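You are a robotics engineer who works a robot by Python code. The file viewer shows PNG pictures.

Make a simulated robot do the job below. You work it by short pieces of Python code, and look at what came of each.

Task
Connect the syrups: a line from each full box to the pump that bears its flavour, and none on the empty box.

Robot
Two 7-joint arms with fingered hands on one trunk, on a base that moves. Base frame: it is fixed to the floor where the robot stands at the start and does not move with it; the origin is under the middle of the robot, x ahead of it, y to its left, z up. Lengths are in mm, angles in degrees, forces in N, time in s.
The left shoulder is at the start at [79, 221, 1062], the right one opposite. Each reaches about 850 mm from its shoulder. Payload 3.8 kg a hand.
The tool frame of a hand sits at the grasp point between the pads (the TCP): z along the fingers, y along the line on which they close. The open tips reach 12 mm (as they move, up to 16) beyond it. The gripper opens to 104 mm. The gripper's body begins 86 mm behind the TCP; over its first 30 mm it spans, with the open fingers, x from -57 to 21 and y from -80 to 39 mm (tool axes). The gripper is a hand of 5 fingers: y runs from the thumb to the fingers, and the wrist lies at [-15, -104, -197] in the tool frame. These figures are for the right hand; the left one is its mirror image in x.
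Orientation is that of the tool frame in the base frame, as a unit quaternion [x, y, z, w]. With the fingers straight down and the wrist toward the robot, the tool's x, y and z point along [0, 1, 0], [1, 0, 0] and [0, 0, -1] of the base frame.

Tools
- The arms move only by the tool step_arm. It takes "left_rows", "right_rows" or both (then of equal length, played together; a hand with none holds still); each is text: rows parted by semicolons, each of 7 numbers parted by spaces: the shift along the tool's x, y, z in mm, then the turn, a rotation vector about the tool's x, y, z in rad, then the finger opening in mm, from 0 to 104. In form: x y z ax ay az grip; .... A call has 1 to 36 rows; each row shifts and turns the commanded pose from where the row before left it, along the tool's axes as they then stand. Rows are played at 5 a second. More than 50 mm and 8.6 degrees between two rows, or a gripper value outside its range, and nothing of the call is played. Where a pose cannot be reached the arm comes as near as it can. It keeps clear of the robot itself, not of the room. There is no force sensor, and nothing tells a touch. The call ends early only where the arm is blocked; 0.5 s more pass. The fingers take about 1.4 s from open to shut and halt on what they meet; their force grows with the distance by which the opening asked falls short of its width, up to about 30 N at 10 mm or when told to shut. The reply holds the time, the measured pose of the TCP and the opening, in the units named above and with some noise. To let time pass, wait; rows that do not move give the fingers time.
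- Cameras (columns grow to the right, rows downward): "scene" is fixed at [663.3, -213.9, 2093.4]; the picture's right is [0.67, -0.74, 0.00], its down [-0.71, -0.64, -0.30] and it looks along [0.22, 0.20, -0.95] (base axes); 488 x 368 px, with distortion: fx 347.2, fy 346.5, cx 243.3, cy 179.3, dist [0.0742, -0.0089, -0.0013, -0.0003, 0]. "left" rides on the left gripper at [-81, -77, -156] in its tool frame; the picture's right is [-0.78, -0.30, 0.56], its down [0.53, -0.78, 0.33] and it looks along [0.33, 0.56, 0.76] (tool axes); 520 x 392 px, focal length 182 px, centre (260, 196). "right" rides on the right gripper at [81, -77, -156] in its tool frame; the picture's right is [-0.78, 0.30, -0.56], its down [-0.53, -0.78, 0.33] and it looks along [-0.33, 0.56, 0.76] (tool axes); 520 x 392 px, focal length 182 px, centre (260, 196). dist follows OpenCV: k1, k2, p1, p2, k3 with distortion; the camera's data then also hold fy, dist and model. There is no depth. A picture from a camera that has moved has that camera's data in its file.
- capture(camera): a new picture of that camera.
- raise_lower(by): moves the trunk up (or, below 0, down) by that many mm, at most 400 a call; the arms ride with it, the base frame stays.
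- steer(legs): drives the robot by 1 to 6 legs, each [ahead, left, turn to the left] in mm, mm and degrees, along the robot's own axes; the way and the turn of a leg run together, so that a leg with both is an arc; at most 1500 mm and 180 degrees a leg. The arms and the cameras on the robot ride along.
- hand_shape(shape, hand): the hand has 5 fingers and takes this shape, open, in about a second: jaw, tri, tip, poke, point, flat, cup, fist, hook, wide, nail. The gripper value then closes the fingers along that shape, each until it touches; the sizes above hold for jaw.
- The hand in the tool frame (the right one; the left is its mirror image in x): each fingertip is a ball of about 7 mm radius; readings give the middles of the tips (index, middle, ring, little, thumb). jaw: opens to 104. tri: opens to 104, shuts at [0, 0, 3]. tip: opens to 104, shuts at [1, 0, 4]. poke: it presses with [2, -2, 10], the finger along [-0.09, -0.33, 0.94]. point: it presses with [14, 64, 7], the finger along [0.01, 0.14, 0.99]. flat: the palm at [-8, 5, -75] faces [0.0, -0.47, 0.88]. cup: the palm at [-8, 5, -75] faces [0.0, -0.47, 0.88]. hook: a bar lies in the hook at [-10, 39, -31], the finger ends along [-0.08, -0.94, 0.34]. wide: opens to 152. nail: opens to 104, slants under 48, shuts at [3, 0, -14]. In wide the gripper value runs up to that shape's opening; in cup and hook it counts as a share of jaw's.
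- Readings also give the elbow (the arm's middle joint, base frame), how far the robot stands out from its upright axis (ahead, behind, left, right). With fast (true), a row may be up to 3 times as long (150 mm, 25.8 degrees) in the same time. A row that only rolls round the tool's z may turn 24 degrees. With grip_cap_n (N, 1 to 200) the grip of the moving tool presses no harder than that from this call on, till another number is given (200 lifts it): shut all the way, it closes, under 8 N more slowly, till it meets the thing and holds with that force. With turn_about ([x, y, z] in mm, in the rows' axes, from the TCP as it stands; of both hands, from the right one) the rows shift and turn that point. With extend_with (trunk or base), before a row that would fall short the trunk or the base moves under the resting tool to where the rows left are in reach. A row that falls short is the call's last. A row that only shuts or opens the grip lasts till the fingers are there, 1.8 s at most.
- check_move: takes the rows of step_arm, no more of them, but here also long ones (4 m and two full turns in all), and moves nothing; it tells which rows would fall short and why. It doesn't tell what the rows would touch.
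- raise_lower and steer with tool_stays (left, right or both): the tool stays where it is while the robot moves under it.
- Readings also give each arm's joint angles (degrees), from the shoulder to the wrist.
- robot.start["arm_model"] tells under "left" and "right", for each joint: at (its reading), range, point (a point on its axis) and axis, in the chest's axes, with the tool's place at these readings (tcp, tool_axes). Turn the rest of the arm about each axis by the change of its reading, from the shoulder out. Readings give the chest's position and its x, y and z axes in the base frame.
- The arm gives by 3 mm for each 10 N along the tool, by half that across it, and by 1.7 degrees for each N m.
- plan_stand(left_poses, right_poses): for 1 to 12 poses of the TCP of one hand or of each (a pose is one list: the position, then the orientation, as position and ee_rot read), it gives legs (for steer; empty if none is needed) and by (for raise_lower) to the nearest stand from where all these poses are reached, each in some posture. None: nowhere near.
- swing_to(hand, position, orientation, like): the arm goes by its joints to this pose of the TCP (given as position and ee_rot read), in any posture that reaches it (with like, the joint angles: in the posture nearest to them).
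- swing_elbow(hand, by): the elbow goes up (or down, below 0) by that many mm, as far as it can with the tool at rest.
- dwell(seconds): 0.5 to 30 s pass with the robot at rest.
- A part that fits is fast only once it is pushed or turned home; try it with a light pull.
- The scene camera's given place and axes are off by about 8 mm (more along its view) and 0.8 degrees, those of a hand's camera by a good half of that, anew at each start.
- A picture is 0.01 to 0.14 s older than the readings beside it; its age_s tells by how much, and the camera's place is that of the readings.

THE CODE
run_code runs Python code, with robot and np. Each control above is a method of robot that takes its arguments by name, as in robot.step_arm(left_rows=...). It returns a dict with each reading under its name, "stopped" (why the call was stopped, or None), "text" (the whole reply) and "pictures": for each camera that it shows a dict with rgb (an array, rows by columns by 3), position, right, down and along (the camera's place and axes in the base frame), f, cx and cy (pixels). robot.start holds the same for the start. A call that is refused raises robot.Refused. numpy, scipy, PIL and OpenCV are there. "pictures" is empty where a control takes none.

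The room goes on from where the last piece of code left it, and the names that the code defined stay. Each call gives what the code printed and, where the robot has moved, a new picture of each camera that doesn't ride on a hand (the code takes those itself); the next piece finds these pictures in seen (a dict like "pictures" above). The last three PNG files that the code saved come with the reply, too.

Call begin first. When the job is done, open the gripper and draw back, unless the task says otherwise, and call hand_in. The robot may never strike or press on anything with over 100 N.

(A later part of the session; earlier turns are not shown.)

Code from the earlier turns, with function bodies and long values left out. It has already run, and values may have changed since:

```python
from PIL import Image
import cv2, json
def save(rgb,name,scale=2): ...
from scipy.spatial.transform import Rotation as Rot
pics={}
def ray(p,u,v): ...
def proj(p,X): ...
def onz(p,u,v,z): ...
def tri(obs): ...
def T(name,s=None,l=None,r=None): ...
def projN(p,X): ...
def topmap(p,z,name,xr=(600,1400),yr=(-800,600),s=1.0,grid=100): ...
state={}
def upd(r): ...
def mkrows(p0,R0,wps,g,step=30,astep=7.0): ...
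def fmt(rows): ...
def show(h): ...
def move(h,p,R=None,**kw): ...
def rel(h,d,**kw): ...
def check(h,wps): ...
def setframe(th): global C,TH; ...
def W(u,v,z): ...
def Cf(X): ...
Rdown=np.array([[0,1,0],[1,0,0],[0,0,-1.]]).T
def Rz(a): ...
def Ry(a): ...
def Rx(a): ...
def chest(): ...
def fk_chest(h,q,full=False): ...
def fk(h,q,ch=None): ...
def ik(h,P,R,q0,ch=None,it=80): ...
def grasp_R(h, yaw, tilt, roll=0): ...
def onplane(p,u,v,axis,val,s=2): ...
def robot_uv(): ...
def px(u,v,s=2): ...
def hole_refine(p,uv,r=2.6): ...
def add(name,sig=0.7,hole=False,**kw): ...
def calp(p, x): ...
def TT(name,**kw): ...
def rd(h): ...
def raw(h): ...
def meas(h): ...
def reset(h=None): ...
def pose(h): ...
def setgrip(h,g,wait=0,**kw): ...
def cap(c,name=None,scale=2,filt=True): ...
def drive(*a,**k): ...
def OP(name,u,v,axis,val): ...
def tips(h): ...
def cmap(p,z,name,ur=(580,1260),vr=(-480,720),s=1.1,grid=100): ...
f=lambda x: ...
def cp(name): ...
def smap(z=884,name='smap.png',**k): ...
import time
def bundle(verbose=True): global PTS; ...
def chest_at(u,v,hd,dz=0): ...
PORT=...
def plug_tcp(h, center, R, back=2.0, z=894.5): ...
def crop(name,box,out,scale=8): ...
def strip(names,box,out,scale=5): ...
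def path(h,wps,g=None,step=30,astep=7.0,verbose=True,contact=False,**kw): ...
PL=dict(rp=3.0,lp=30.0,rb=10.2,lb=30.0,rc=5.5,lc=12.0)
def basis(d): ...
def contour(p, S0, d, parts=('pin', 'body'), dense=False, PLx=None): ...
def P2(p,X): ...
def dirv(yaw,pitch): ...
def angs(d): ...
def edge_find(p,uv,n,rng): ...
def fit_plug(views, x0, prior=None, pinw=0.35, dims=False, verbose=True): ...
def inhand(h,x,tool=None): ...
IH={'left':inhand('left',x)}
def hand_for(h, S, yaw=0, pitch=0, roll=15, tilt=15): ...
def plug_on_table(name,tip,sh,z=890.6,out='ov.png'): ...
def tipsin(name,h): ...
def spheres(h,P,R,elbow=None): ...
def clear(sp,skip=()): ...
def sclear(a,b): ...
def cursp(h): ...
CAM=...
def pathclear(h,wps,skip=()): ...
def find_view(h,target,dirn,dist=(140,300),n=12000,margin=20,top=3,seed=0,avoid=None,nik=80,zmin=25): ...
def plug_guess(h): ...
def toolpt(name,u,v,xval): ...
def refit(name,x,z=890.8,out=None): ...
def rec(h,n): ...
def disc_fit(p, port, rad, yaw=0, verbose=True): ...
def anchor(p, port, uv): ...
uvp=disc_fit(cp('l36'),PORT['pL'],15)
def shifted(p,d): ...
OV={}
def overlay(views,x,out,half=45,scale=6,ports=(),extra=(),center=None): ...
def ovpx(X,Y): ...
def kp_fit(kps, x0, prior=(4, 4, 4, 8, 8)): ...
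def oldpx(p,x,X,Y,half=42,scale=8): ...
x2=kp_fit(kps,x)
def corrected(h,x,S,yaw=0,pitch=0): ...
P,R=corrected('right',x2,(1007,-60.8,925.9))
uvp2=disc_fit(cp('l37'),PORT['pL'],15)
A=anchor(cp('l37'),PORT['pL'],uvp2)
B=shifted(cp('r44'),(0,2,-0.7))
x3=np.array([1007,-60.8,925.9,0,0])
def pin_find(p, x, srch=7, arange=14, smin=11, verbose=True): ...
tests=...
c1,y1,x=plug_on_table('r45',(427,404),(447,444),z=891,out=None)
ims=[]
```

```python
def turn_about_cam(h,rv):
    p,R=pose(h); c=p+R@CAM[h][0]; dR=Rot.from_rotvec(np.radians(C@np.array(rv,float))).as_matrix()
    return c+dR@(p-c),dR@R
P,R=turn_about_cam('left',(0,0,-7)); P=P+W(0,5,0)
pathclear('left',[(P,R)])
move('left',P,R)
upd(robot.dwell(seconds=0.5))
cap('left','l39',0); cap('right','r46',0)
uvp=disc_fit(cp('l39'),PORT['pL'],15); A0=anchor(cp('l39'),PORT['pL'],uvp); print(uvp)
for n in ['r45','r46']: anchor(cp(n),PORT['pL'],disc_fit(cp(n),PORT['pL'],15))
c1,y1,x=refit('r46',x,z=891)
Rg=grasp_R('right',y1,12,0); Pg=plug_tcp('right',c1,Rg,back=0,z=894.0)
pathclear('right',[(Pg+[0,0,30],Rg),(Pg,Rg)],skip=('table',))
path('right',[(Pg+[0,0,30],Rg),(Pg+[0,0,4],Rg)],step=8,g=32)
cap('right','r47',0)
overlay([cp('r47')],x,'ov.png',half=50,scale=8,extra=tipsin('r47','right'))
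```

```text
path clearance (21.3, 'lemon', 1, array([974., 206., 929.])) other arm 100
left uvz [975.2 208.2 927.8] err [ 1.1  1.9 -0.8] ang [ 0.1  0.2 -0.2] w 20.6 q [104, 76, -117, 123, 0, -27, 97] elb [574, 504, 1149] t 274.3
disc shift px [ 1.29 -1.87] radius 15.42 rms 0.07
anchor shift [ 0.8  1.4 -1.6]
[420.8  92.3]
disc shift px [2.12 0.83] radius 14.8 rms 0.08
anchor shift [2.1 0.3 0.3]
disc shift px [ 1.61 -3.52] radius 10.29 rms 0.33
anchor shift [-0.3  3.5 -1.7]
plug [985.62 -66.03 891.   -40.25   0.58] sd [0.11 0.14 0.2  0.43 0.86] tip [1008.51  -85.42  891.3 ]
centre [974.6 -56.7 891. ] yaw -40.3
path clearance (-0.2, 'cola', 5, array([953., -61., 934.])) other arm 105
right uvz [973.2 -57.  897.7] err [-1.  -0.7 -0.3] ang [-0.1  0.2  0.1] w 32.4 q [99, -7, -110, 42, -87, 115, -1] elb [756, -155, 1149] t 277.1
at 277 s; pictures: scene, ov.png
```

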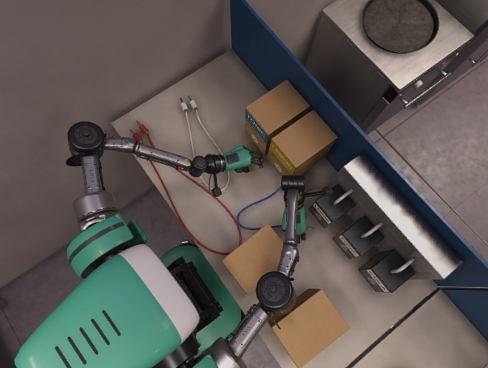

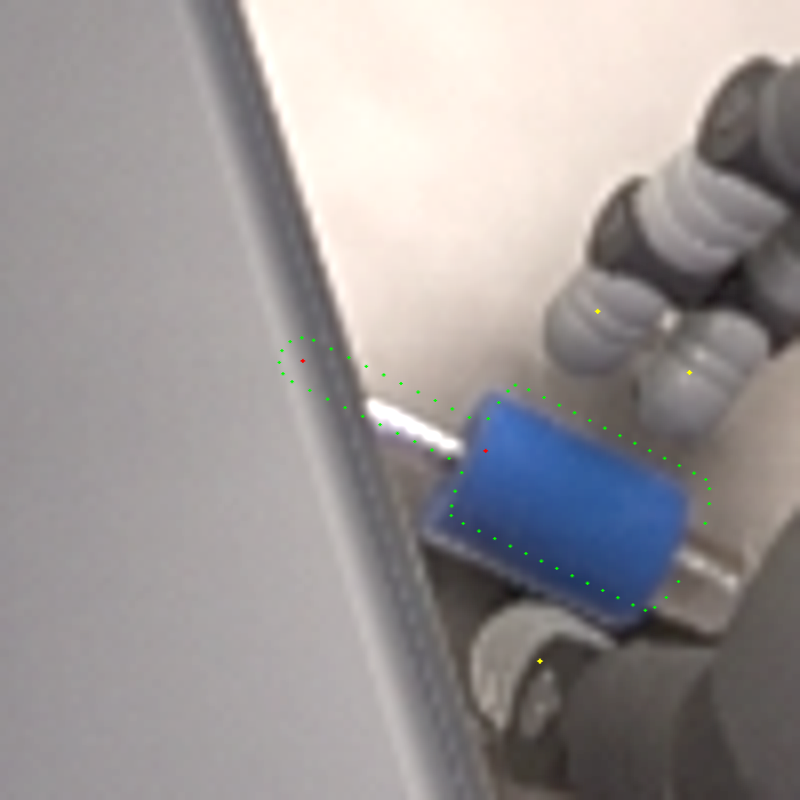

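```python
def rows_play(h,wps,step=40,astep=8.4,**kw):
    return path(h,wps,step=step,astep=astep,contact=True,verbose=False,**kw)
def attempt(h,port,xt,Rg,ownshift,obs_uv,force=12,pyaw=0,depth=14,zaim=-0.5,gap=12,tilt=12,tag='a',via=None,zg=893.7):
    o='left' if h=='right' else 'right'; port=np.array(port[:3],float); n=Cf(dirv(pyaw,0)); ownshift=np.array(ownshift,float)
    c=xt[:3]-Cf(dirv(xt[3],0))*PL['lb']/2
    Pg=plug_tcp(h,c,Rg,back=0,z=zg)
    rows_play(h,[(Pg,Rg)],step=5); print('down',Cf(meas(h)[0]))
    setgrip(h,0,grip_cap_n=force)
    d0=Rg@np.array([np.cos(np.radians(tilt))*(1 if h=='right' else -1),0,np.sin(np.radians(tilt))])
    xx=np.array([c[0],c[1],891,0,0.]); xx[:3]+=Cf(d0)*14.5; xx[3]=angs(d0)[0]
    IH[h]=inhand(h,xx,(np.array([Pg[0],Pg[1],zg+0.7]),Rg))
    S=port-ownshift-n*(30+gap+6); S[2]=891.6
    wps=(via or [])+[hand_for(h,S,yaw=pyaw,tilt=tilt,roll=0)]
    rows_play(h,wps,step=14,astep=8)
    cap(h,h[0]+tag+'1',0); B=shifted(cp(h[0]+tag+'1'),ownshift); g=plug_guess(h)+np.r_[ownshift,0,0]
    a,b,s=pin_find(B,g)
    x1=kp_fit([(B,a,27),(B,b,None)],g,prior=(3,3,0.4,6,0.7))
    S=port-n*(30+gap); S[2]+=zaim-0.5
    rows_play(h,[corrected(h,x1,S,pyaw,-0.5)],step=22)
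    cap(h,h[0]+tag+'2',0); cap(o,o[0]+tag+'2',0); t2=state['time_s']
    B=shifted(cp(h[0]+tag+'2'),ownshift); A=anchor(cp(o[0]+tag+'2'),port,obs_uv)
    g=np.array([*S,pyaw,1.0]); g[2]+=0.5
    a,b,s1=pin_find(B,g); a2,b2,s2=pin_find(A,g)
    kps=[]
    if s1>0.09: kps+=[(B,a,27),(B,b,None)]
    if s2>0.07: kps+=[(A,a2,27),(A,b2,None)]
    x2=kp_fit(kps,g,prior=(1.5,2,2,3,3))
    tip=x2[:3]+Cf(dirv(x2[3],x2[4]))*28
    e=port+np.array([0,0,zaim])-tip; e-=n*(e@n); print('correction',e)
    res=dict(A=A,B=B,x=x2)
    if np.linalg.norm(e)>7: print('too far off; not pushing'); return res
    p,R=pose(h); dist=(port-tip)@n-2
    rows_play(h,[(p+W(*(e+n*(dist-5))),R),(p+W(*(e+n*(dist+1))),R),(p+W(*(e+n*(dist+depth*0.45))),R),(p+W(*(e+n*(dist+depth))),R)],step=40)
    print('pushed',state['time_s']-t2,'err',Cf(meas(h)[0]-pose(h)[0]),'w',state[h+'_width'])
    cap(h,h[0]+tag+'3',0); cap(o,o[0]+tag+'3',0)
    return res
def report(h,res,port,tag):
    o='left' if h=='right' else 'right'
    overlay([res['A'],res['B']],res['x'],'ov.png',half=40,scale=7,ports=[port])
    A3=dict(res['A']); A3['rgb']=pics[o[0]+tag+'3']['rgb']; B3=dict(res['B']); B3['rgb']=pics[h[0]+tag+'3']['rgb']
    overlay([A3,B3],None,'ov2.png',half=40,scale=7,ports=[],center=res['x'][:3]+Cf(dirv(res['x'][3],0))*12) if False else None
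    ims=[]
    for p,(x0,y0) in zip([A3,B3],OV['o']):
        a=np.array(Image.fromarray(p['rgb'].astype(np.uint8)).crop((x0,y0,x0+80,y0+80)).resize((560,560),Image.BICUBIC)).astype(float)
        ims.append((255*np.clip(a/max(np.percentile(a,97),60),0,1)**0.75).astype(np.uint8))
    Image.fromarray(np.concatenate([np.array(Image.open('ov.png')),np.concatenate(ims,1)],0)).save('ov.png')
c1,y1,x=refit('r47',x+[1,1.5,0,0,0],z=891)
x[3]=-40.2
res=attempt('right',PORT['pL'],x,Rg,(0.3,1.7,-0.6),uvp,tag='a')
report('right',res,PORT['pL'],'a')
```

```text
plug [988.8  -65.37 890.95 -40.71   0.06] sd [0.2  0.17 0.21 0.69 0.93] tip [1011.54  -84.93  890.98]
centre [977.8 -55.9 891. ] yaw -40.7
down [977.4 -55.2 894.5]
right width 16.9 tips [[8.4, 13.3, 4.2], [-9.7, 15.0, 3.0], [-25.2, -7.0, -60.4], [-36.0, -8.6, -65.8], [0.2, -15.8, 3.2]]
pin score 0.198 shift [-1.2 -3.2] turn 0.0
plug [994.85 -63.35 891.02  -0.31  -0.  ] sd [0.41 0.78 0.4  2.1  0.7 ] tip [1024.85  -63.51  891.02] res [ 0.05 -0.01  0.08]
anchor shift [ 0.7  1.3 -1.7]
pin score 0.177 shift [0.  1.2] turn 3.0
pin score 0.161 shift [-3.2  0. ] turn 1.5
plug [998.56 -58.27 926.27   1.07   3.75] sd [0.32 0.71 0.75 1.73 1.92] tip [1028.49  -57.71  928.23] res [-0.94  0.34 -0.06  0.75 -0.31 -0.11]
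correction [ 0.  -3.  -2.7]
pushed 1.3000000000000114 err [-1.9 -0.3  1. ] w 15.3
at 283 s; pictures: scene, ov.png
```

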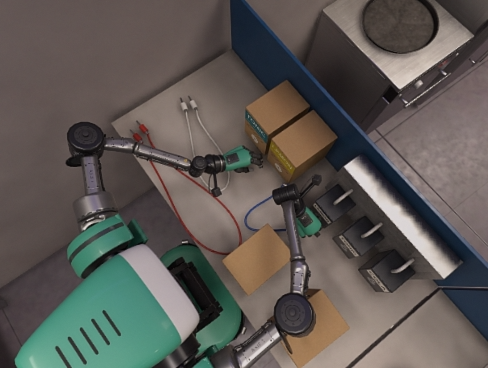

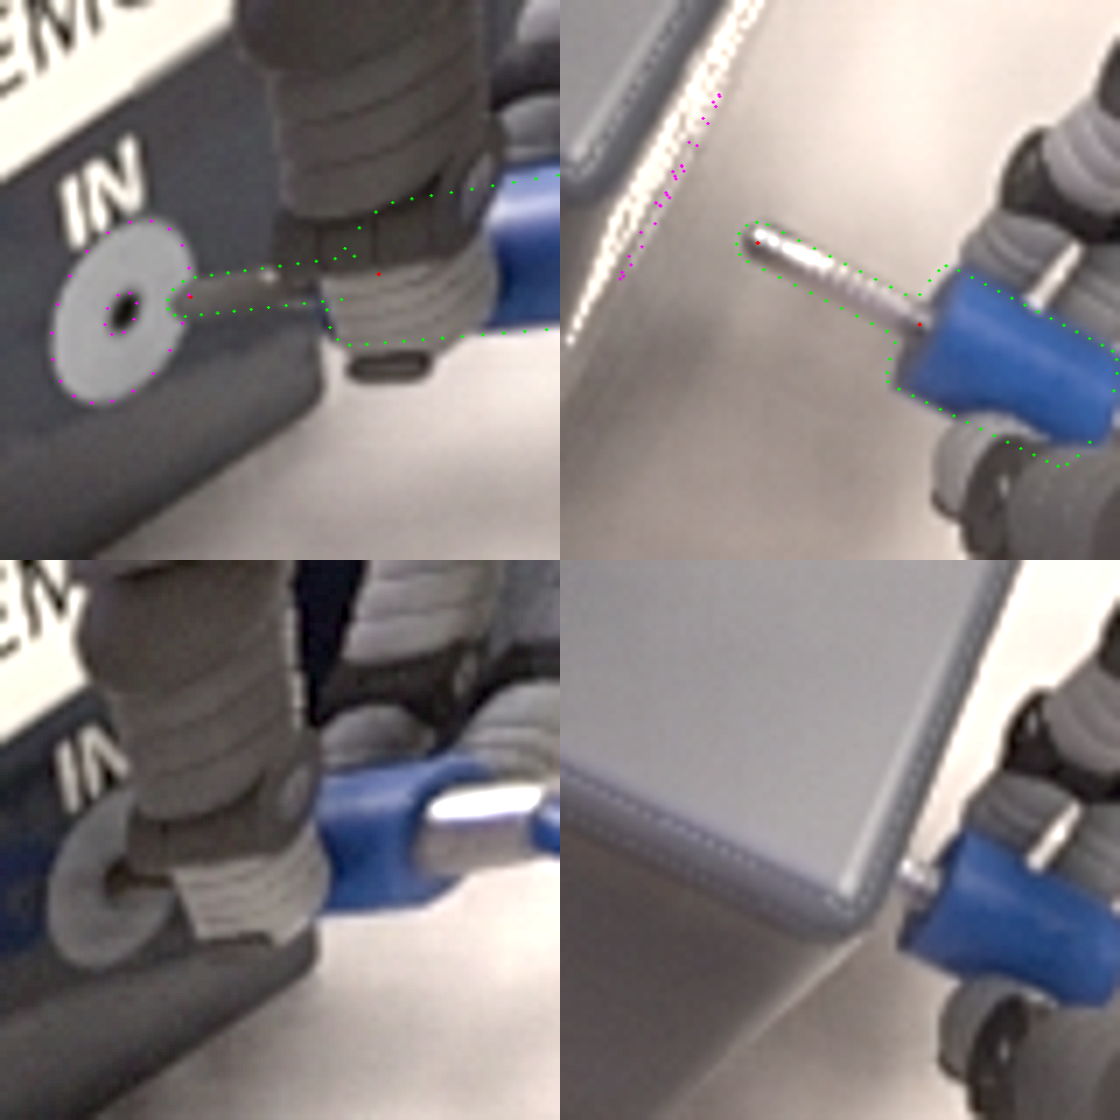

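```python
def peek(h,res,tag,out='ov.png',shift=0):
    o='left' if h=='right' else 'right'
    cap(h,h[0]+tag,0); cap(o,o[0]+tag,0); ims=[]
    for n,(x0,y0) in zip([o[0]+tag,h[0]+tag],OV['o']):
        a=np.array(crop(n,(x0-10,y0-10,x0+90,y0+90),None,6)).astype(float)
        ims.append((255*np.clip(a/max(np.percentile(a,97),60),0,1)**0.75).astype(np.uint8))
    Image.fromarray(np.concatenate(ims,1)).save(out)
p,R=pose('right')
r=path('right',[(p+W(9,0,0),R)],step=4.5,contact=True,grip_cap_n=22)
r=path('right',[(p+W(16,0,0),R)],step=3.5,contact=True)
print(state['right_fingertips'])
peek('right',res,'a4')
```

```text
right uvz [1013.4  -62.7  927.3] err [-1.8  0.4  1. ] ang [ 0.2 -0.2 -0.2] w 15.4 q [106, 4, -108, 65, -103, 104, -29] elb [761, -215, 1182] t 283.7
right uvz [1016.   -62.3  927.8] err [-6.2  0.8  1.5] ang [ 0.   0.2 -0.3] w 14.8 q [106, 4, -108, 63, -103, 103, -30] elb [758, -208, 1179] t 284.6
[[8.4, 13.3, 4.2], [-10.0, 13.7, 3.4], [-25.1, -4.1, -66.4], [-37.5, -5.1, -71.4], [-1.8, -14.5, 2.2]]
at 285 s; pictures: scene, ov.png
```

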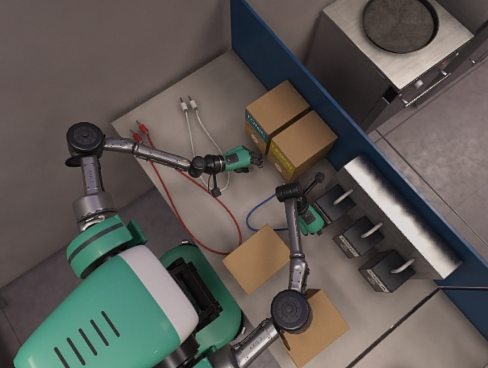

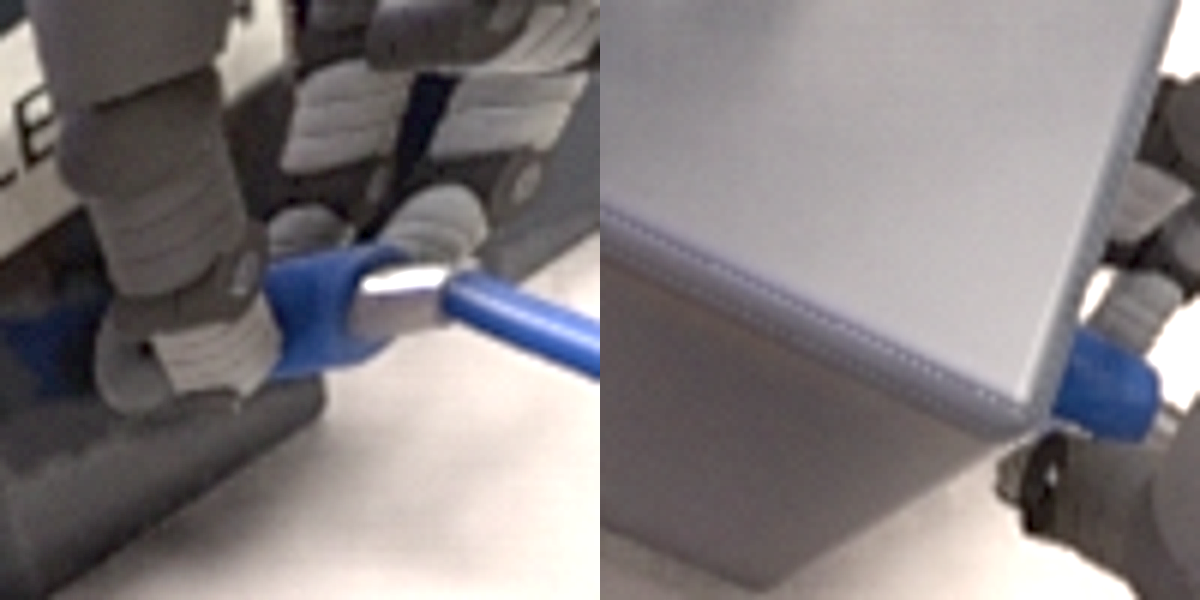

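```python
p,R=pose('right')
path('right',[(p+W(-4,0,0),R)],contact=True)
setgrip('right',36,wait=1)
path('right',[(p+W(-12,0,20),R),(p+W(-50,0,45),R)],step=12)
cap('left','la5'); cap('right','ra5')
A=anchor(cp('la5'),PORT['pL'],uvp); B=shifted(cp('ra5'),(0.3,1.7,-0.6))
x=fit_plug([A,B],[1032,-60.8,925.9,0,0],prior=[5,1,1,3,3],pinw=0)
overlay([A,B],x,'ov.png',half=45,scale=7,ports=[PORT['pL']],center=x[:3]-[8,0,0])
```

```text
right uvz [1015.1  -62.5  927.6] err [-3.2  0.5  1.3] ang [ 0.2 -0.1 -0.2] w 13.9 q [106, 4, -108, 64, -103, 104, -30] elb [760, -211, 1180] t 285.1
right width 35.4 tips [[7.8, 24.6, 3.7], [-9.0, 25.2, 4.5], [-25.3, -6.4, -56.2], [-36.8, -7.1, -62.0], [-0.3, -26.4, 2.7]]
right uvz [972.1 -62.  971.3] err [-0.1  1.1 -0. ] ang [ 0.3 -0.5 -0.1] w 35.4 q [111, 10, -106, 79, -99, 108, -23] elb [753, -240, 1216] t 288.4
anchor shift [1.6 0.8 1.6]
plug [1030.73  -61.95  922.89   -1.39   -1.86] sd [0.13 0.18 0.22 0.62 0.75] tip [1060.71  -62.68  921.92]
at 288 s; pictures: scene, la5.png, ra5.png, ov.png
```

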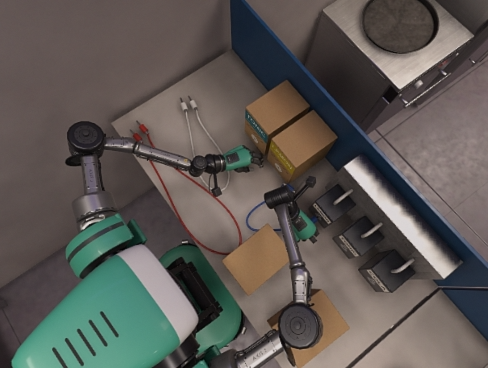

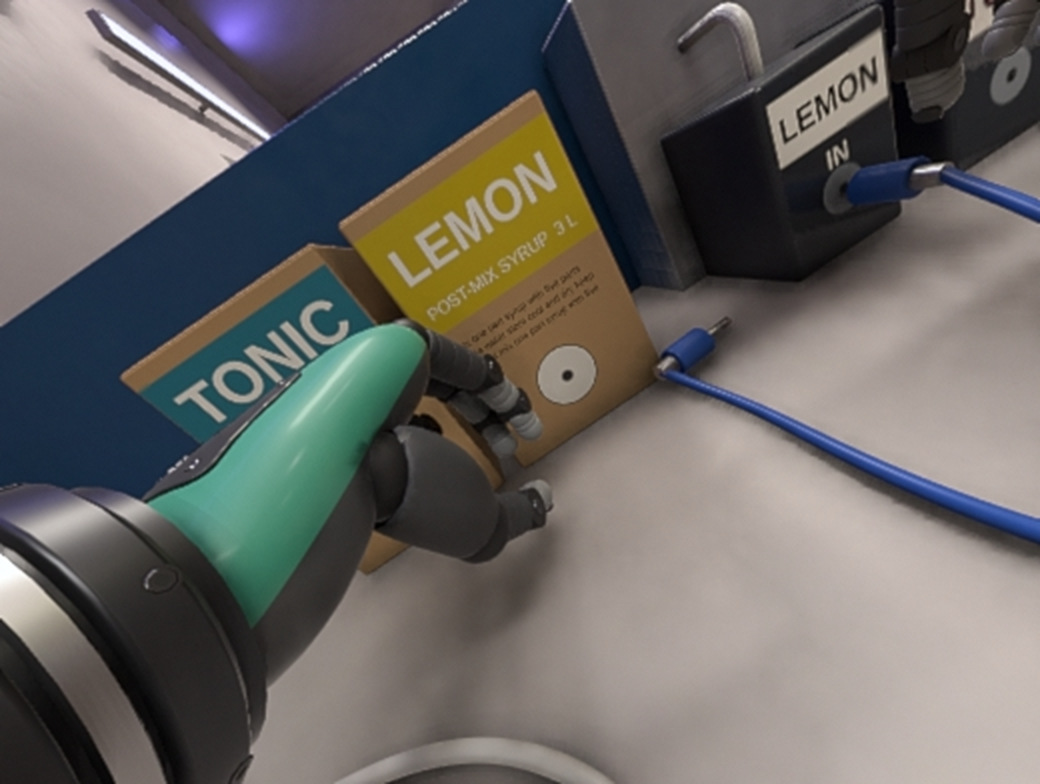

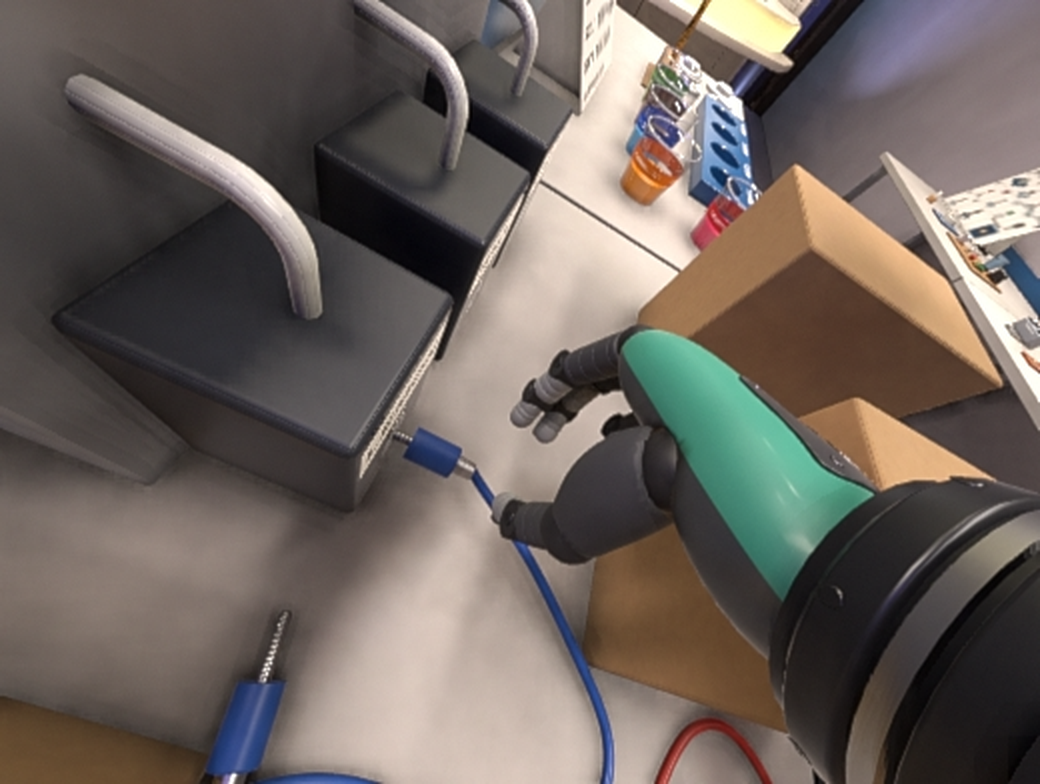

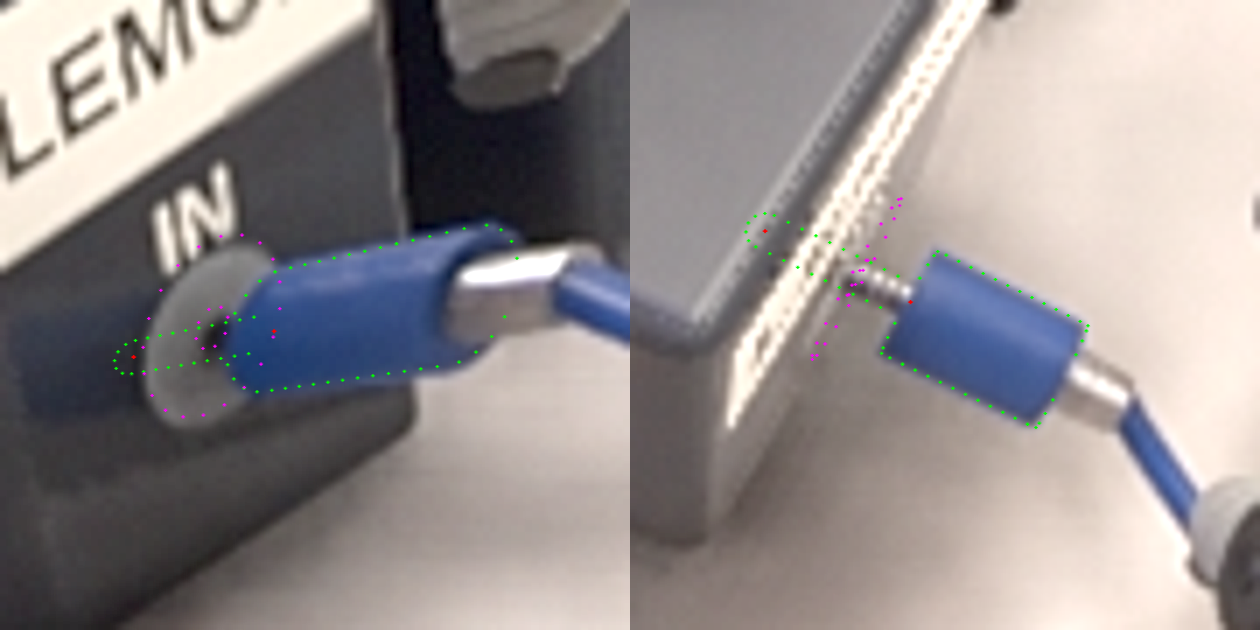

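```python
R=grasp_R('right',0,12,0)
P=plug_tcp('right',(1030.3-14.5,-62.6),R,back=1.0,z=928.3)
path('right',[(P+W(-8,0,25),R),(P,R)],step=12,g=34)
setgrip('right',0,grip_cap_n=200)
for dx in (4,8,11,14):
    r=path('right',[(P+W(dx,0,0),R)],step=4,contact=True)
    print(np.array(state['right_fingertips'])[[0,1,4]].tolist())
    if r['err'][0]<-8.5: break
peek('right',res,'a6')
path('right',[(meas('right')[0],R)],contact=True)
setgrip('right',36,wait=1)
path('right',[(P+W(-8,0,22),R),(P+W(-43,0,43),R)],step=12)
cap('left','la7',0); cap('right','ra7',0)
uvp=disc_fit(cp('la7'),PORT['pL'],15)
A=anchor(cp('la7'),PORT['pL'],uvp); B=shifted(cp('ra7'),(0.3,1.7,-0.6))
x=fit_plug([A,B],[1035,-60.8,925.9,0,0],prior=[5,1,1,3,3],pinw=0)
overlay([A,B],x,'ov2.png',half=45,scale=7,ports=[PORT['pL']],center=x[:3]-[8,0,0])
```

```text
right uvz [1014.2  -62.9  927.9] err [-0.  -0.3 -0.4] ang [-0.   0.   0.2] w 35.3 q [106, 4, -110, 65, -103, 103, -29] elb [759, -213, 1186] t 290.1
right width 17.7 tips [[9.2, 14.0, 3.9], [-9.1, 13.8, 4.5], [-24.7, -6.8, -56.7], [-36.4, -8.5, -61.1], [-0.2, -16.9, 2.3]]
right uvz [1016.5  -62.8  929. ] err [-1.8 -0.2  0.7] ang [-0.2  0.1 -0.2] w 14.2 q [106, 3, -110, 64, -103, 103, -30] elb [760, -210, 1186] t 292.4
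[[9.0, 13.2, 2.9], [-11.6, 13.4, 3.9], [-0.5, -15.5, 1.9]]
right uvz [1016.7  -63.1  928.4] err [-5.6 -0.5  0.1] ang [-0.1  0.3 -0.4] w 13.4 q [106, 3, -110, 63, -102, 103, -30] elb [763, -206, 1183] t 293.2
[[9.0, 13.2, 2.9], [-4.8, 12.8, 3.8], [-0.5, -15.5, 1.9]]
right uvz [1020.2  -63.9  927.8] err [-5.  -1.3 -0.5] ang [-0.1  0.3 -0.5] w 13.0 q [106, 2, -110, 61, -103, 103, -31] elb [758, -207, 1181] t 293.7
[[9.0, 13.2, 2.9], [-4.8, 12.8, 3.8], [-0.5, -15.5, 1.9]]
right uvz [1024.4  -63.8  928.9] err [-3.9 -1.2  0.6] ang [-0.1  0.3 -0.5] w 12.9 q [105, 2, -110, 60, -103, 102, -32] elb [760, -200, 1182] t 294.2
[[9.0, 13.2, 2.9], [-4.8, 12.8, 3.8], [-0.5, -15.5, 1.9]]
right uvz [1024.9  -63.6  929.3] err [0.5 0.2 0.4] ang [-0.1 -0.  -0.2] w 13.0 q [106, 3, -110, 61, -103, 102, -31] elb [761, -205, 1183] t 294.9
right width 37.4 tips [[8.8, 27.0, 3.6], [-7.9, 24.5, 3.4], [-24.6, -6.5, -55.5], [-36.7, -9.0, -62.2], [0.7, -26.2, 2.3]]
right uvz [970.8 -62.5 971.8] err [-0.5  0.1  0.5] ang [-0.1 -0.1 -0.2] w 36.8 q [111, 10, -106, 79, -99, 109, -22] elb [755, -239, 1214] t 298.4
disc shift px [ 0.91 -0.29] radius 15.3 rms 0.09
anchor shift [0.7 0.6 0.1]
plug [1037.41  -59.59  925.71   -1.89   -2.49] sd [0.15 0.19 0.21 0.66 0.74] tip [1067.37  -60.58  924.41]
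at 298 s; pictures: scene, ov.png, ov2.png
```

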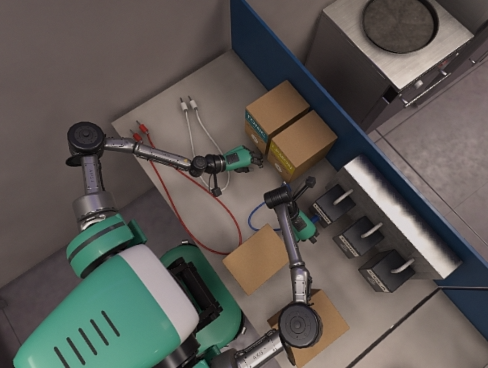

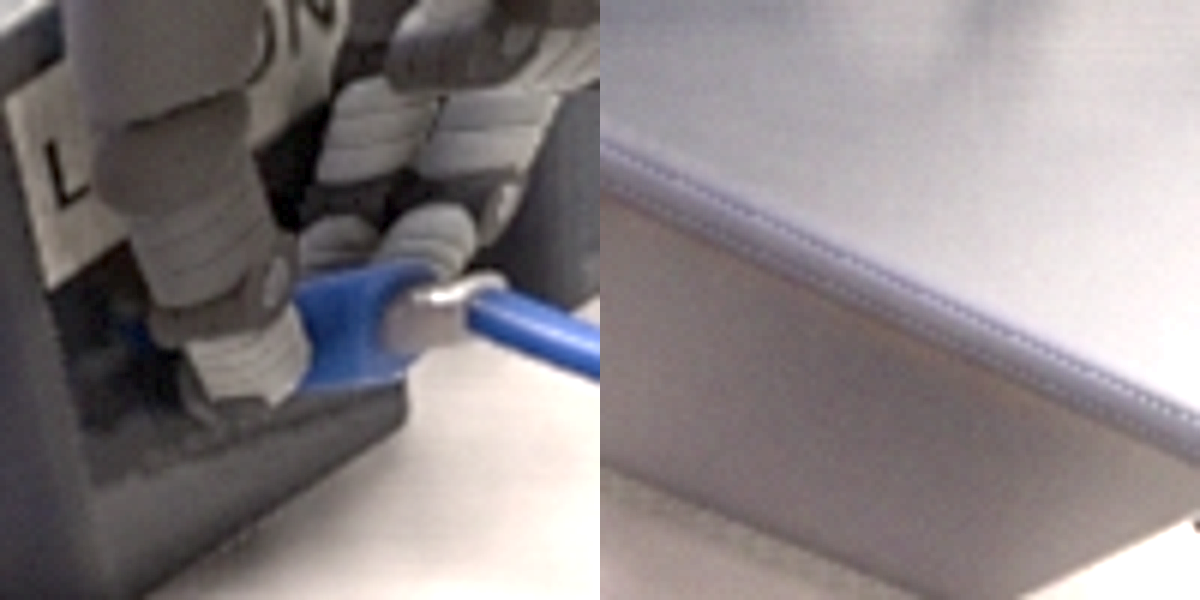

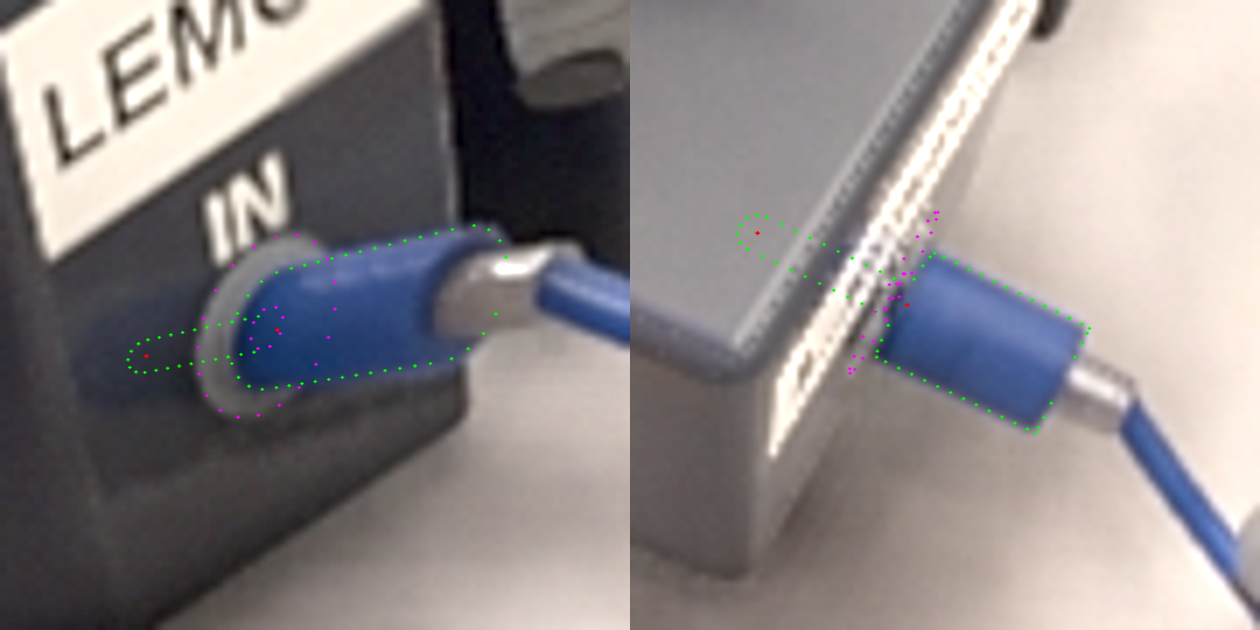

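```python
R=grasp_R('right',0,12,0)
P=plug_tcp('right',(1037.3-14.5,-62.4),R,back=4.0,z=928.6)
path('right',[(P+W(-8,0,25),R),(P,R)],step=12,g=34)
setgrip('right',0,grip_cap_n=200)
for dx in (6,9,11.5):
    r=path('right',[(P+W(dx,0,0),R)],step=4,contact=True)
    print(np.array(state['right_fingertips'])[[0,1,4]].tolist())
    if r['err'][0]<-7.5: break
path('right',[(meas('right')[0]+W(1,0,0),R)],contact=True)
setgrip('right',36,wait=1)
path('right',[(P+W(-8,0,22),R),(W(971,-62.5,971.5),R)],step=12)
cap('left','la8',0); cap('right','ra8',0)
uvp=disc_fit(cp('la8'),PORT['pL'],15)
A=anchor(cp('la8'),PORT['pL'],uvp); B=shifted(cp('ra8'),(0.3,1.7,-0.6))
x=fit_plug([A,B],[1039,-60.8,925.9,0,0],prior=[5,1,1,3,3],pinw=0)
overlay([A,B],x,'ov2.png',half=45,scale=7,ports=[PORT['pL']],center=x[:3]-[8,0,0])
save(pics['ra8']['rgb'],'ra8.png')
```

```text
right uvz [1016.7  -61.8  928.2] err [-1.5  0.6 -0.4] ang [-0.2 -0.  -0.3] w 33.9 q [106, 3, -110, 64, -103, 103, -29] elb [761, -207, 1186] t 300.3
right width 14.4 tips [[10.2, 13.4, 4.1], [-14.9, 8.5, 1.9], [-24.5, -6.2, -60.5], [-34.8, -8.2, -65.1], [1.0, -14.2, 2.3]]
right uvz [1015.   -63.4  928.6] err [-9.3 -1.   0. ] ang [ 0.1  0.4 -0.2] w 10.6 q [106, 3, -110, 63, -102, 103, -30] elb [759, -207, 1184] t 302.7
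[[10.2, 13.4, 4.1], [-6.1, 10.3, 2.9], [4.7, -15.0, 1.7]]
right uvz [1013.2  -62.   927.8] err [-2.7  1.3 -0.8] ang [ 0.2  0.1 -0.3] w 10.0 q [106, 4, -109, 65, -102, 103, -29] elb [759, -214, 1185] t 303.2
right width 35.4 tips [[9.1, 24.4, 4.0], [-7.8, 25.0, 4.1], [-24.9, -7.2, -56.1], [-35.5, -8.0, -62.6], [1.8, -26.0, 2.7]]
right uvz [972.1 -62.1 971.7] err [1.1 0.4 0.2] ang [ 0.2 -0.3 -0. ] w 35.5 q [111, 10, -106, 79, -99, 109, -23] elb [755, -241, 1213] t 306.4
disc shift px [0.7  0.01] radius 15.17 rms 0.07
anchor shift [0.6 0.4 0.3]
plug [1040.25  -61.79  925.5    -0.03   -1.54] sd [0.12 0.19 0.19 0.66 0.66] tip [1070.24  -61.8   924.69]
at 306 s; pictures: scene, ov2.png, ra8.png
```

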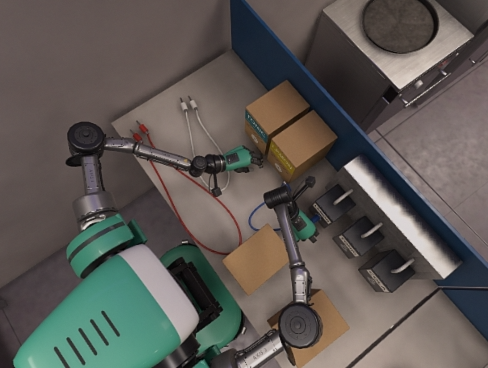

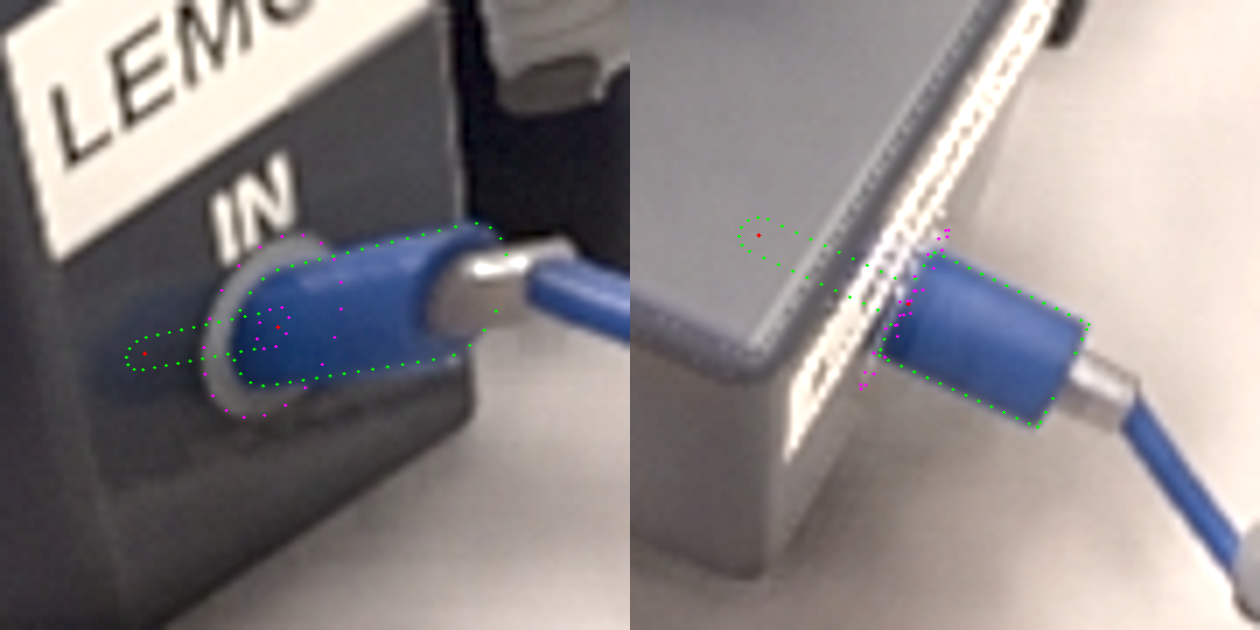

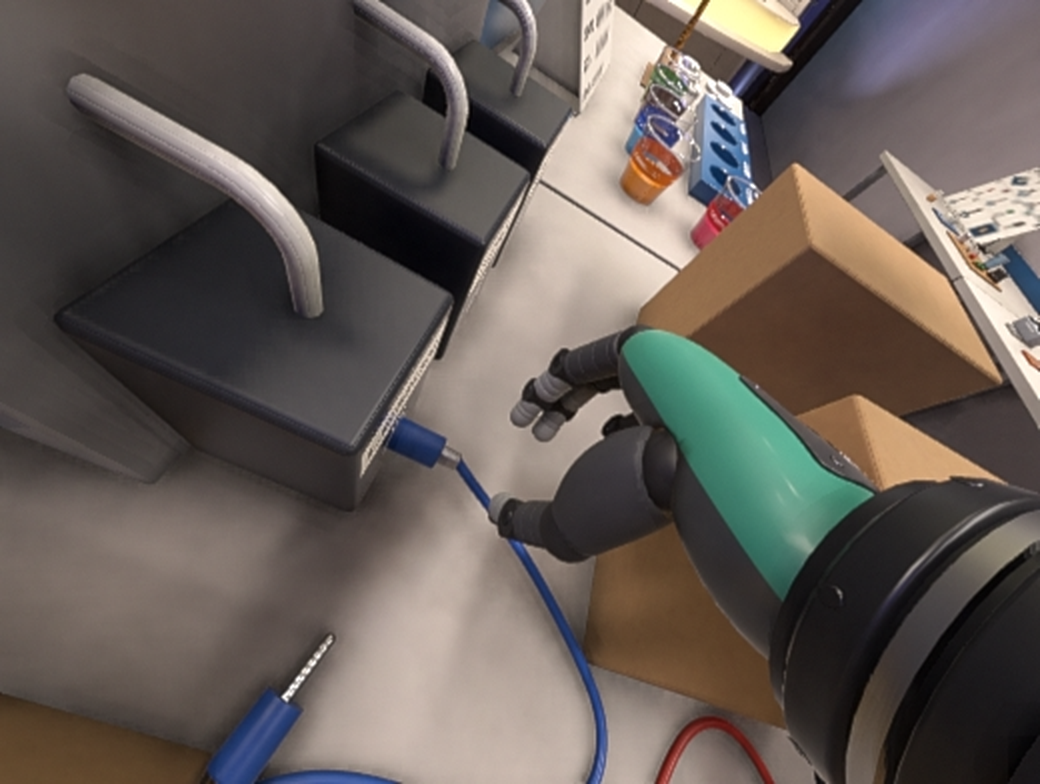

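```python
wps=[(W(965,-70,1060),grasp_R('right',10,12,5)),(W(930,-90,1100),C@Rz(-10)@Ry(20)@Rdown)]
pathclear('right',wps)
path('right',wps,step=20)
cap('right','r48')
wps=[(W(950,190,1000),C@Rz(10)@Ry(-10)@Rdown),(W(950,150,975),grasp_R('left',-40,10,0))]
pathclear('left',wps); r=check('left',wps)
path('left',wps,step=20,g=30)
cap('left','l40')
cmap(cp('l40'),887,'lm.png',ur=(800,1100),vr=(-80,280),s=2.5,grid=20)
```

```text
path clearance (21.4, 'cola', 5, array([971., -63., 980.])) other arm 141
right uvz [ 931.   -90.1 1100.4] err [ 1.  -0.1  0.4] ang [ 0.1 -0.1  0.2] w 35.5 q [126, 34, -99, 92, -82, 89, -115] elb [696, -358, 1274] t 310.1
path clearance (21.9, 'lemon', 1, array([972., 205., 935.])) other arm 89
every row is in reach
left fingertips at the last pose, as now bent (base frame): [[981.0, -28.0, 972.0], [970.0, -14.0, 969.0], [935.0, -9.0, 1024.0], [926.0, 0.0, 1029.0], [948.0, -43.0, 971.0]]
left uvz [951.3 149.  974.4] err [ 1.3 -1.  -0.6] ang [0.1 0.2 0. ] w 30.3 q [116, 41, -107, 113, 64, -93, 125] elb [705, 395, 1218] t 313.2
at 313 s; pictures: scene, r48.png, l40.png, lm.png
```

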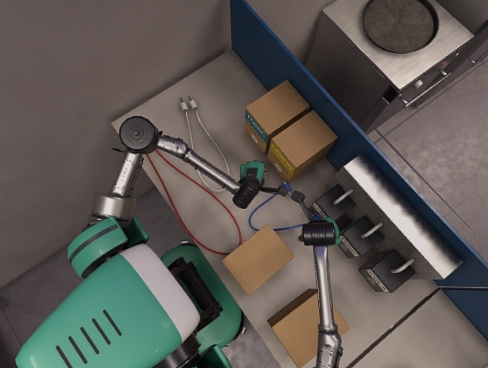

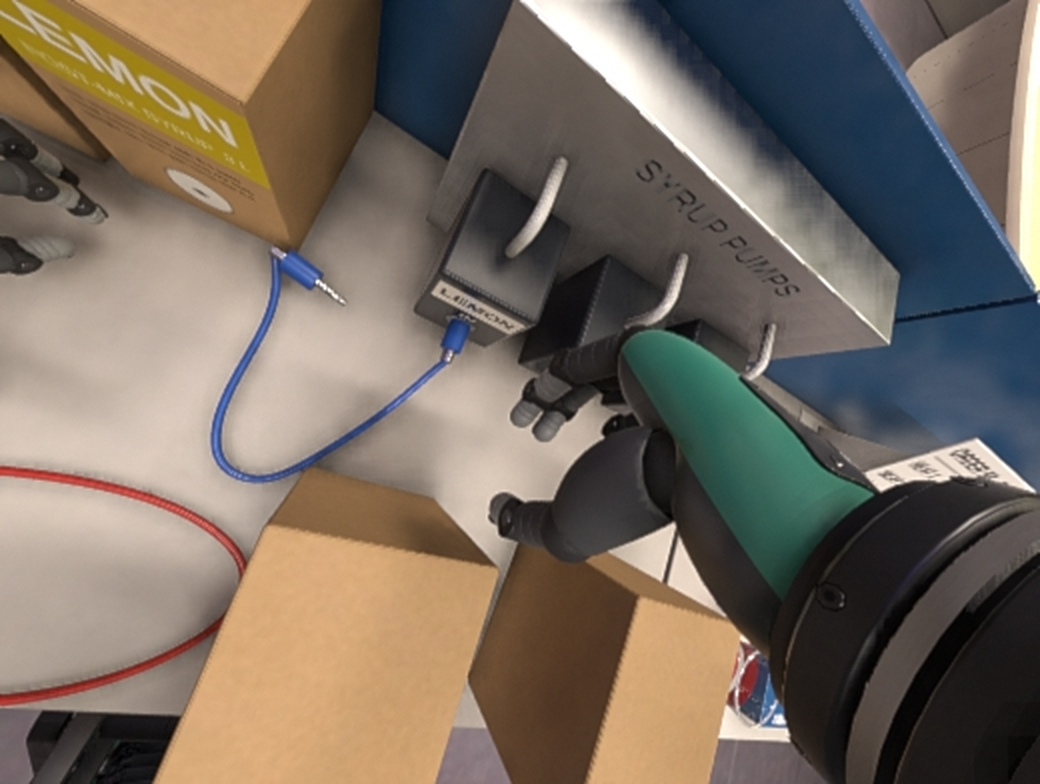

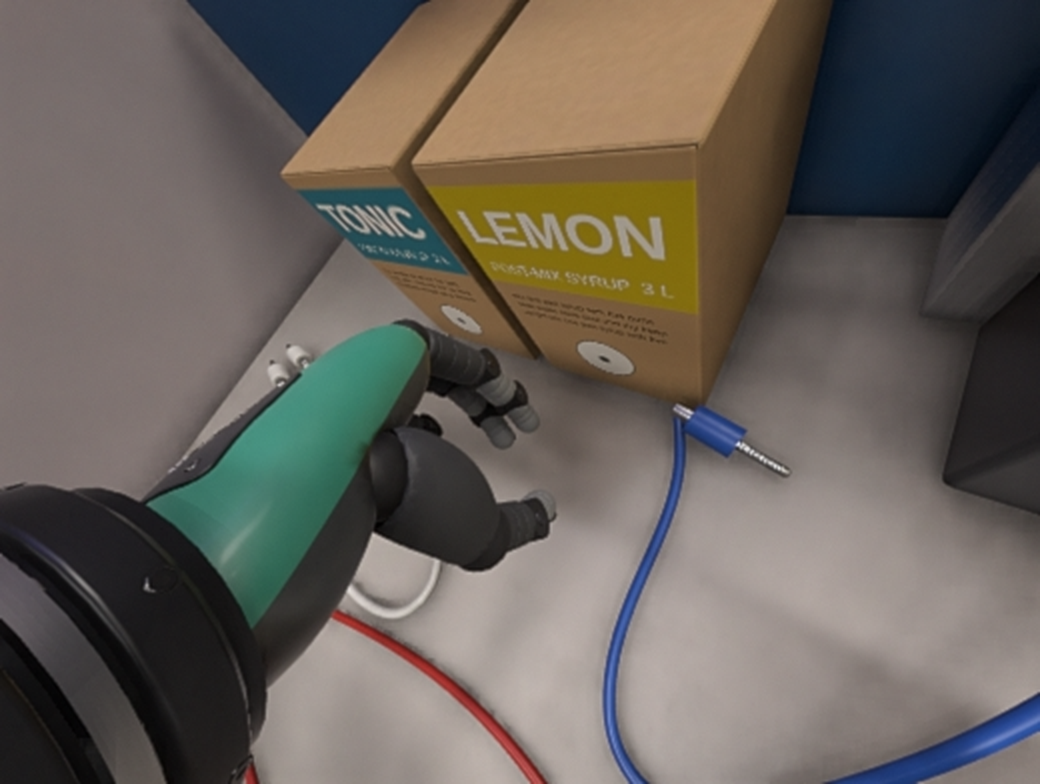

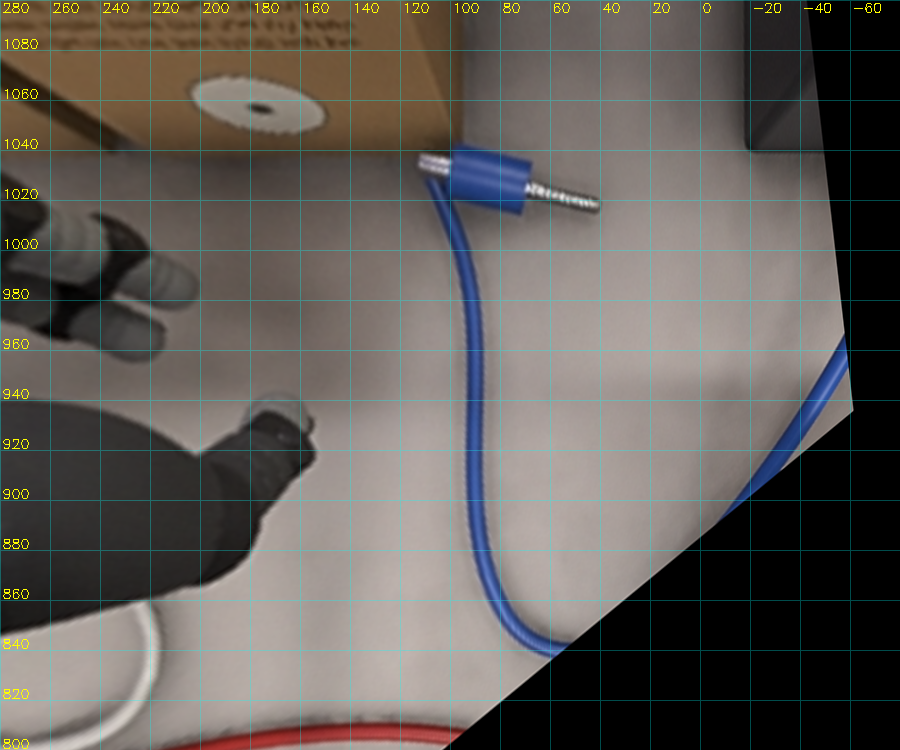

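```python
for st in [(420,8,0),(420,-70,0),(415,-70,8)]:
    ch=chest_at(*st)
    for P,R in [(W(980,92,893),grasp_R('left',0,10)),(W(930,160,895),grasp_R('left',0,10)),(W(975,158,894),grasp_R('left',-20,12)),(W(1025,158,929),grasp_R('left',0,12,10))]:
        q,ep,ea,el=ik('left',P,R,state['left_joint angles'],ch); print(st,Cf(P),q.round(),round(ep,1),round(ea,1),Cf(el),clear(spheres('left',P,R,el),skip=('table',)))
for tilt,roll in [(12,0),(12,10),(12,20),(12,26),(15,0),(15,20)]:
    R=grasp_R('left',0,tilt,roll); P=W(1025,158,929); print(tilt,roll,'cam',Cf(P+R@CAM['left'][0]))
```

```text
(420, 8, 0) [980.  92. 893.] [ 104.   12. -110.   78.   76. -104.  158.] 0.0 0.0 [ 764.6  257.9 1172.5] (6.9, 'cola', 7)
(420, 8, 0) [930. 160. 895.] [ 107.   28. -111.  100.   75. -105.  163.] 0.0 0.0 [ 743.   338.5 1183.6] (-1.9, 'cola', 7)
(420, 8, 0) [975. 158. 894.] [  96.   34.  -99.  100.   54. -101.  140.] 0.0 0.0 [ 732.5  364.6 1138.7] (20.7, 'cola', 7)
(420, 8, 0) [1025.  158.  929.] [ 103.   26. -100.   80.   72.  -99.  147.] 0.0 0.0 [ 747.9  329.2 1170.8] (-5.0, 'lemon', 0)
(420, -70, 0) [980.  92. 893.] [ 103.   26. -107.   87.   70. -104.  154.] 0.0 0.0 [ 748.8  249.8 1165.6] (6.9, 'cola', 7)
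(420, -70, 0) [930. 160. 895.] [ 102.   43. -105.  106.   65. -106.  155.] 0.0 0.0 [ 707.6  325.7 1160.3] (-1.9, 'cola', 7)
(420, -70, 0) [975. 158. 894.] [ 92.  47. -93. 105.  48. -99. 132.] 0.0 0.0 [ 693.1  342.  1124.9] (20.7, 'cola', 7)
(420, -70, 0) [1025.  158.  929.] [101.  38. -97.  84.  67. -98. 141.] 0.0 0.0 [ 722.3  304.3 1161.1] (-5.0, 'lemon', 0)
(415, -70, 8) [980.  92. 893.] [ 101.   13. -105.   76.   68. -102.  148.] 0.0 0.0 [ 720.9  230.5 1157.7] (6.9, 'cola', 7)
(415, -70, 8) [930. 160. 895.] [ 102.   30. -106.   96.   66. -104.  151.] 0.0 0.0 [ 686.2  309.6 1164.2] (-1.9, 'cola', 7)
(415, -70, 8) [975. 158. 894.] [ 93.  34. -94.  96.  48. -96. 129.] 0.0 0.0 [ 673.7  326.6 1124.4] (20.7, 'cola', 7)
(415, -70, 8) [1025.  158.  929.] [100.  23. -96.  72.  67. -96. 136.] 0.0 0.0 [ 702.7  279.9 1158.8] (-5.0, 'lemon', 0)
12 0 cam [1071.8   81.  1098.4]
12 10 cam [1071.8  111.6 1109.2]
12 20 cam [1071.8  143.6 1114.5]
12 26 cam [1071.8  163.1 1115. ]
15 0 cam [1062.9   81.  1100.6]
15 20 cam [1062.9  144.4 1116.6]
at 313 s; pictures: none, as the robot has not moved
```

```python
move('right',W(900,-190,1130),C@Rz(-10)@Ry(20)@Rdown,step=25)
move('left',W(950,190,975),None)
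drive(420,-60,0)
Rc=grasp_R('left',0,8,0)
wps=[(W(975,110,950),grasp_R('left',-15,8,0)),(W(982,92,915),Rc)]
pathclear('left',wps+[(W(982,92,893),Rc),(W(935,165,896),grasp_R('left',-5,5,0))],skip=('table',))
r=check('left',wps+[(W(982,92,893),Rc),(W(935,165,896),grasp_R('left',-5,5,0))])
path('left',wps,step=15,g=28)
cap('left','l41')
cmap(cp('l41'),884,'lm.png',ur=(920,1060),vr=(20,180),s=5,grid=20)
```

```text
right uvz [ 899.3 -188.6 1130.8] err [-0.7  1.4  0.8] ang [-0.   0.   0.1] w 35.5 q [132, 50, -100, 100, -80, 94, -122] elb [643, -419, 1269] t 315.3
left uvz [948.9 190.6 974.8] err [-1.1  0.6 -0.2] ang [ 0.  -0.  -0.1] w 30.3 q [116, 49, -108, 116, 62, -91, 121] elb [680, 425, 1212] t 316.2
robot [424.5 -59.9  -0.5] out [566.0, 366.0, 493.0, 496.0]
path clearance (-1.8, 'cola', 7, array([956., 132., 895.])) other arm 169
every row is in reach
left fingertips at the last pose, as now bent (base frame): [[964.0, 6.0, 893.0], [947.0, 11.0, 891.0], [919.0, -11.0, 949.0], [908.0, -9.0, 955.0], [944.0, -34.0, 893.0]]
left uvz [982.   92.6 915.7] err [-0.   0.6  0.7] ang [0.1 0.3 0.2] w 27.7 q [103, 24, -105, 84, 72, -107, 151] elb [749, 250, 1178] t 320.7
at 321 s; pictures: scene, l41.png, lm.png
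```

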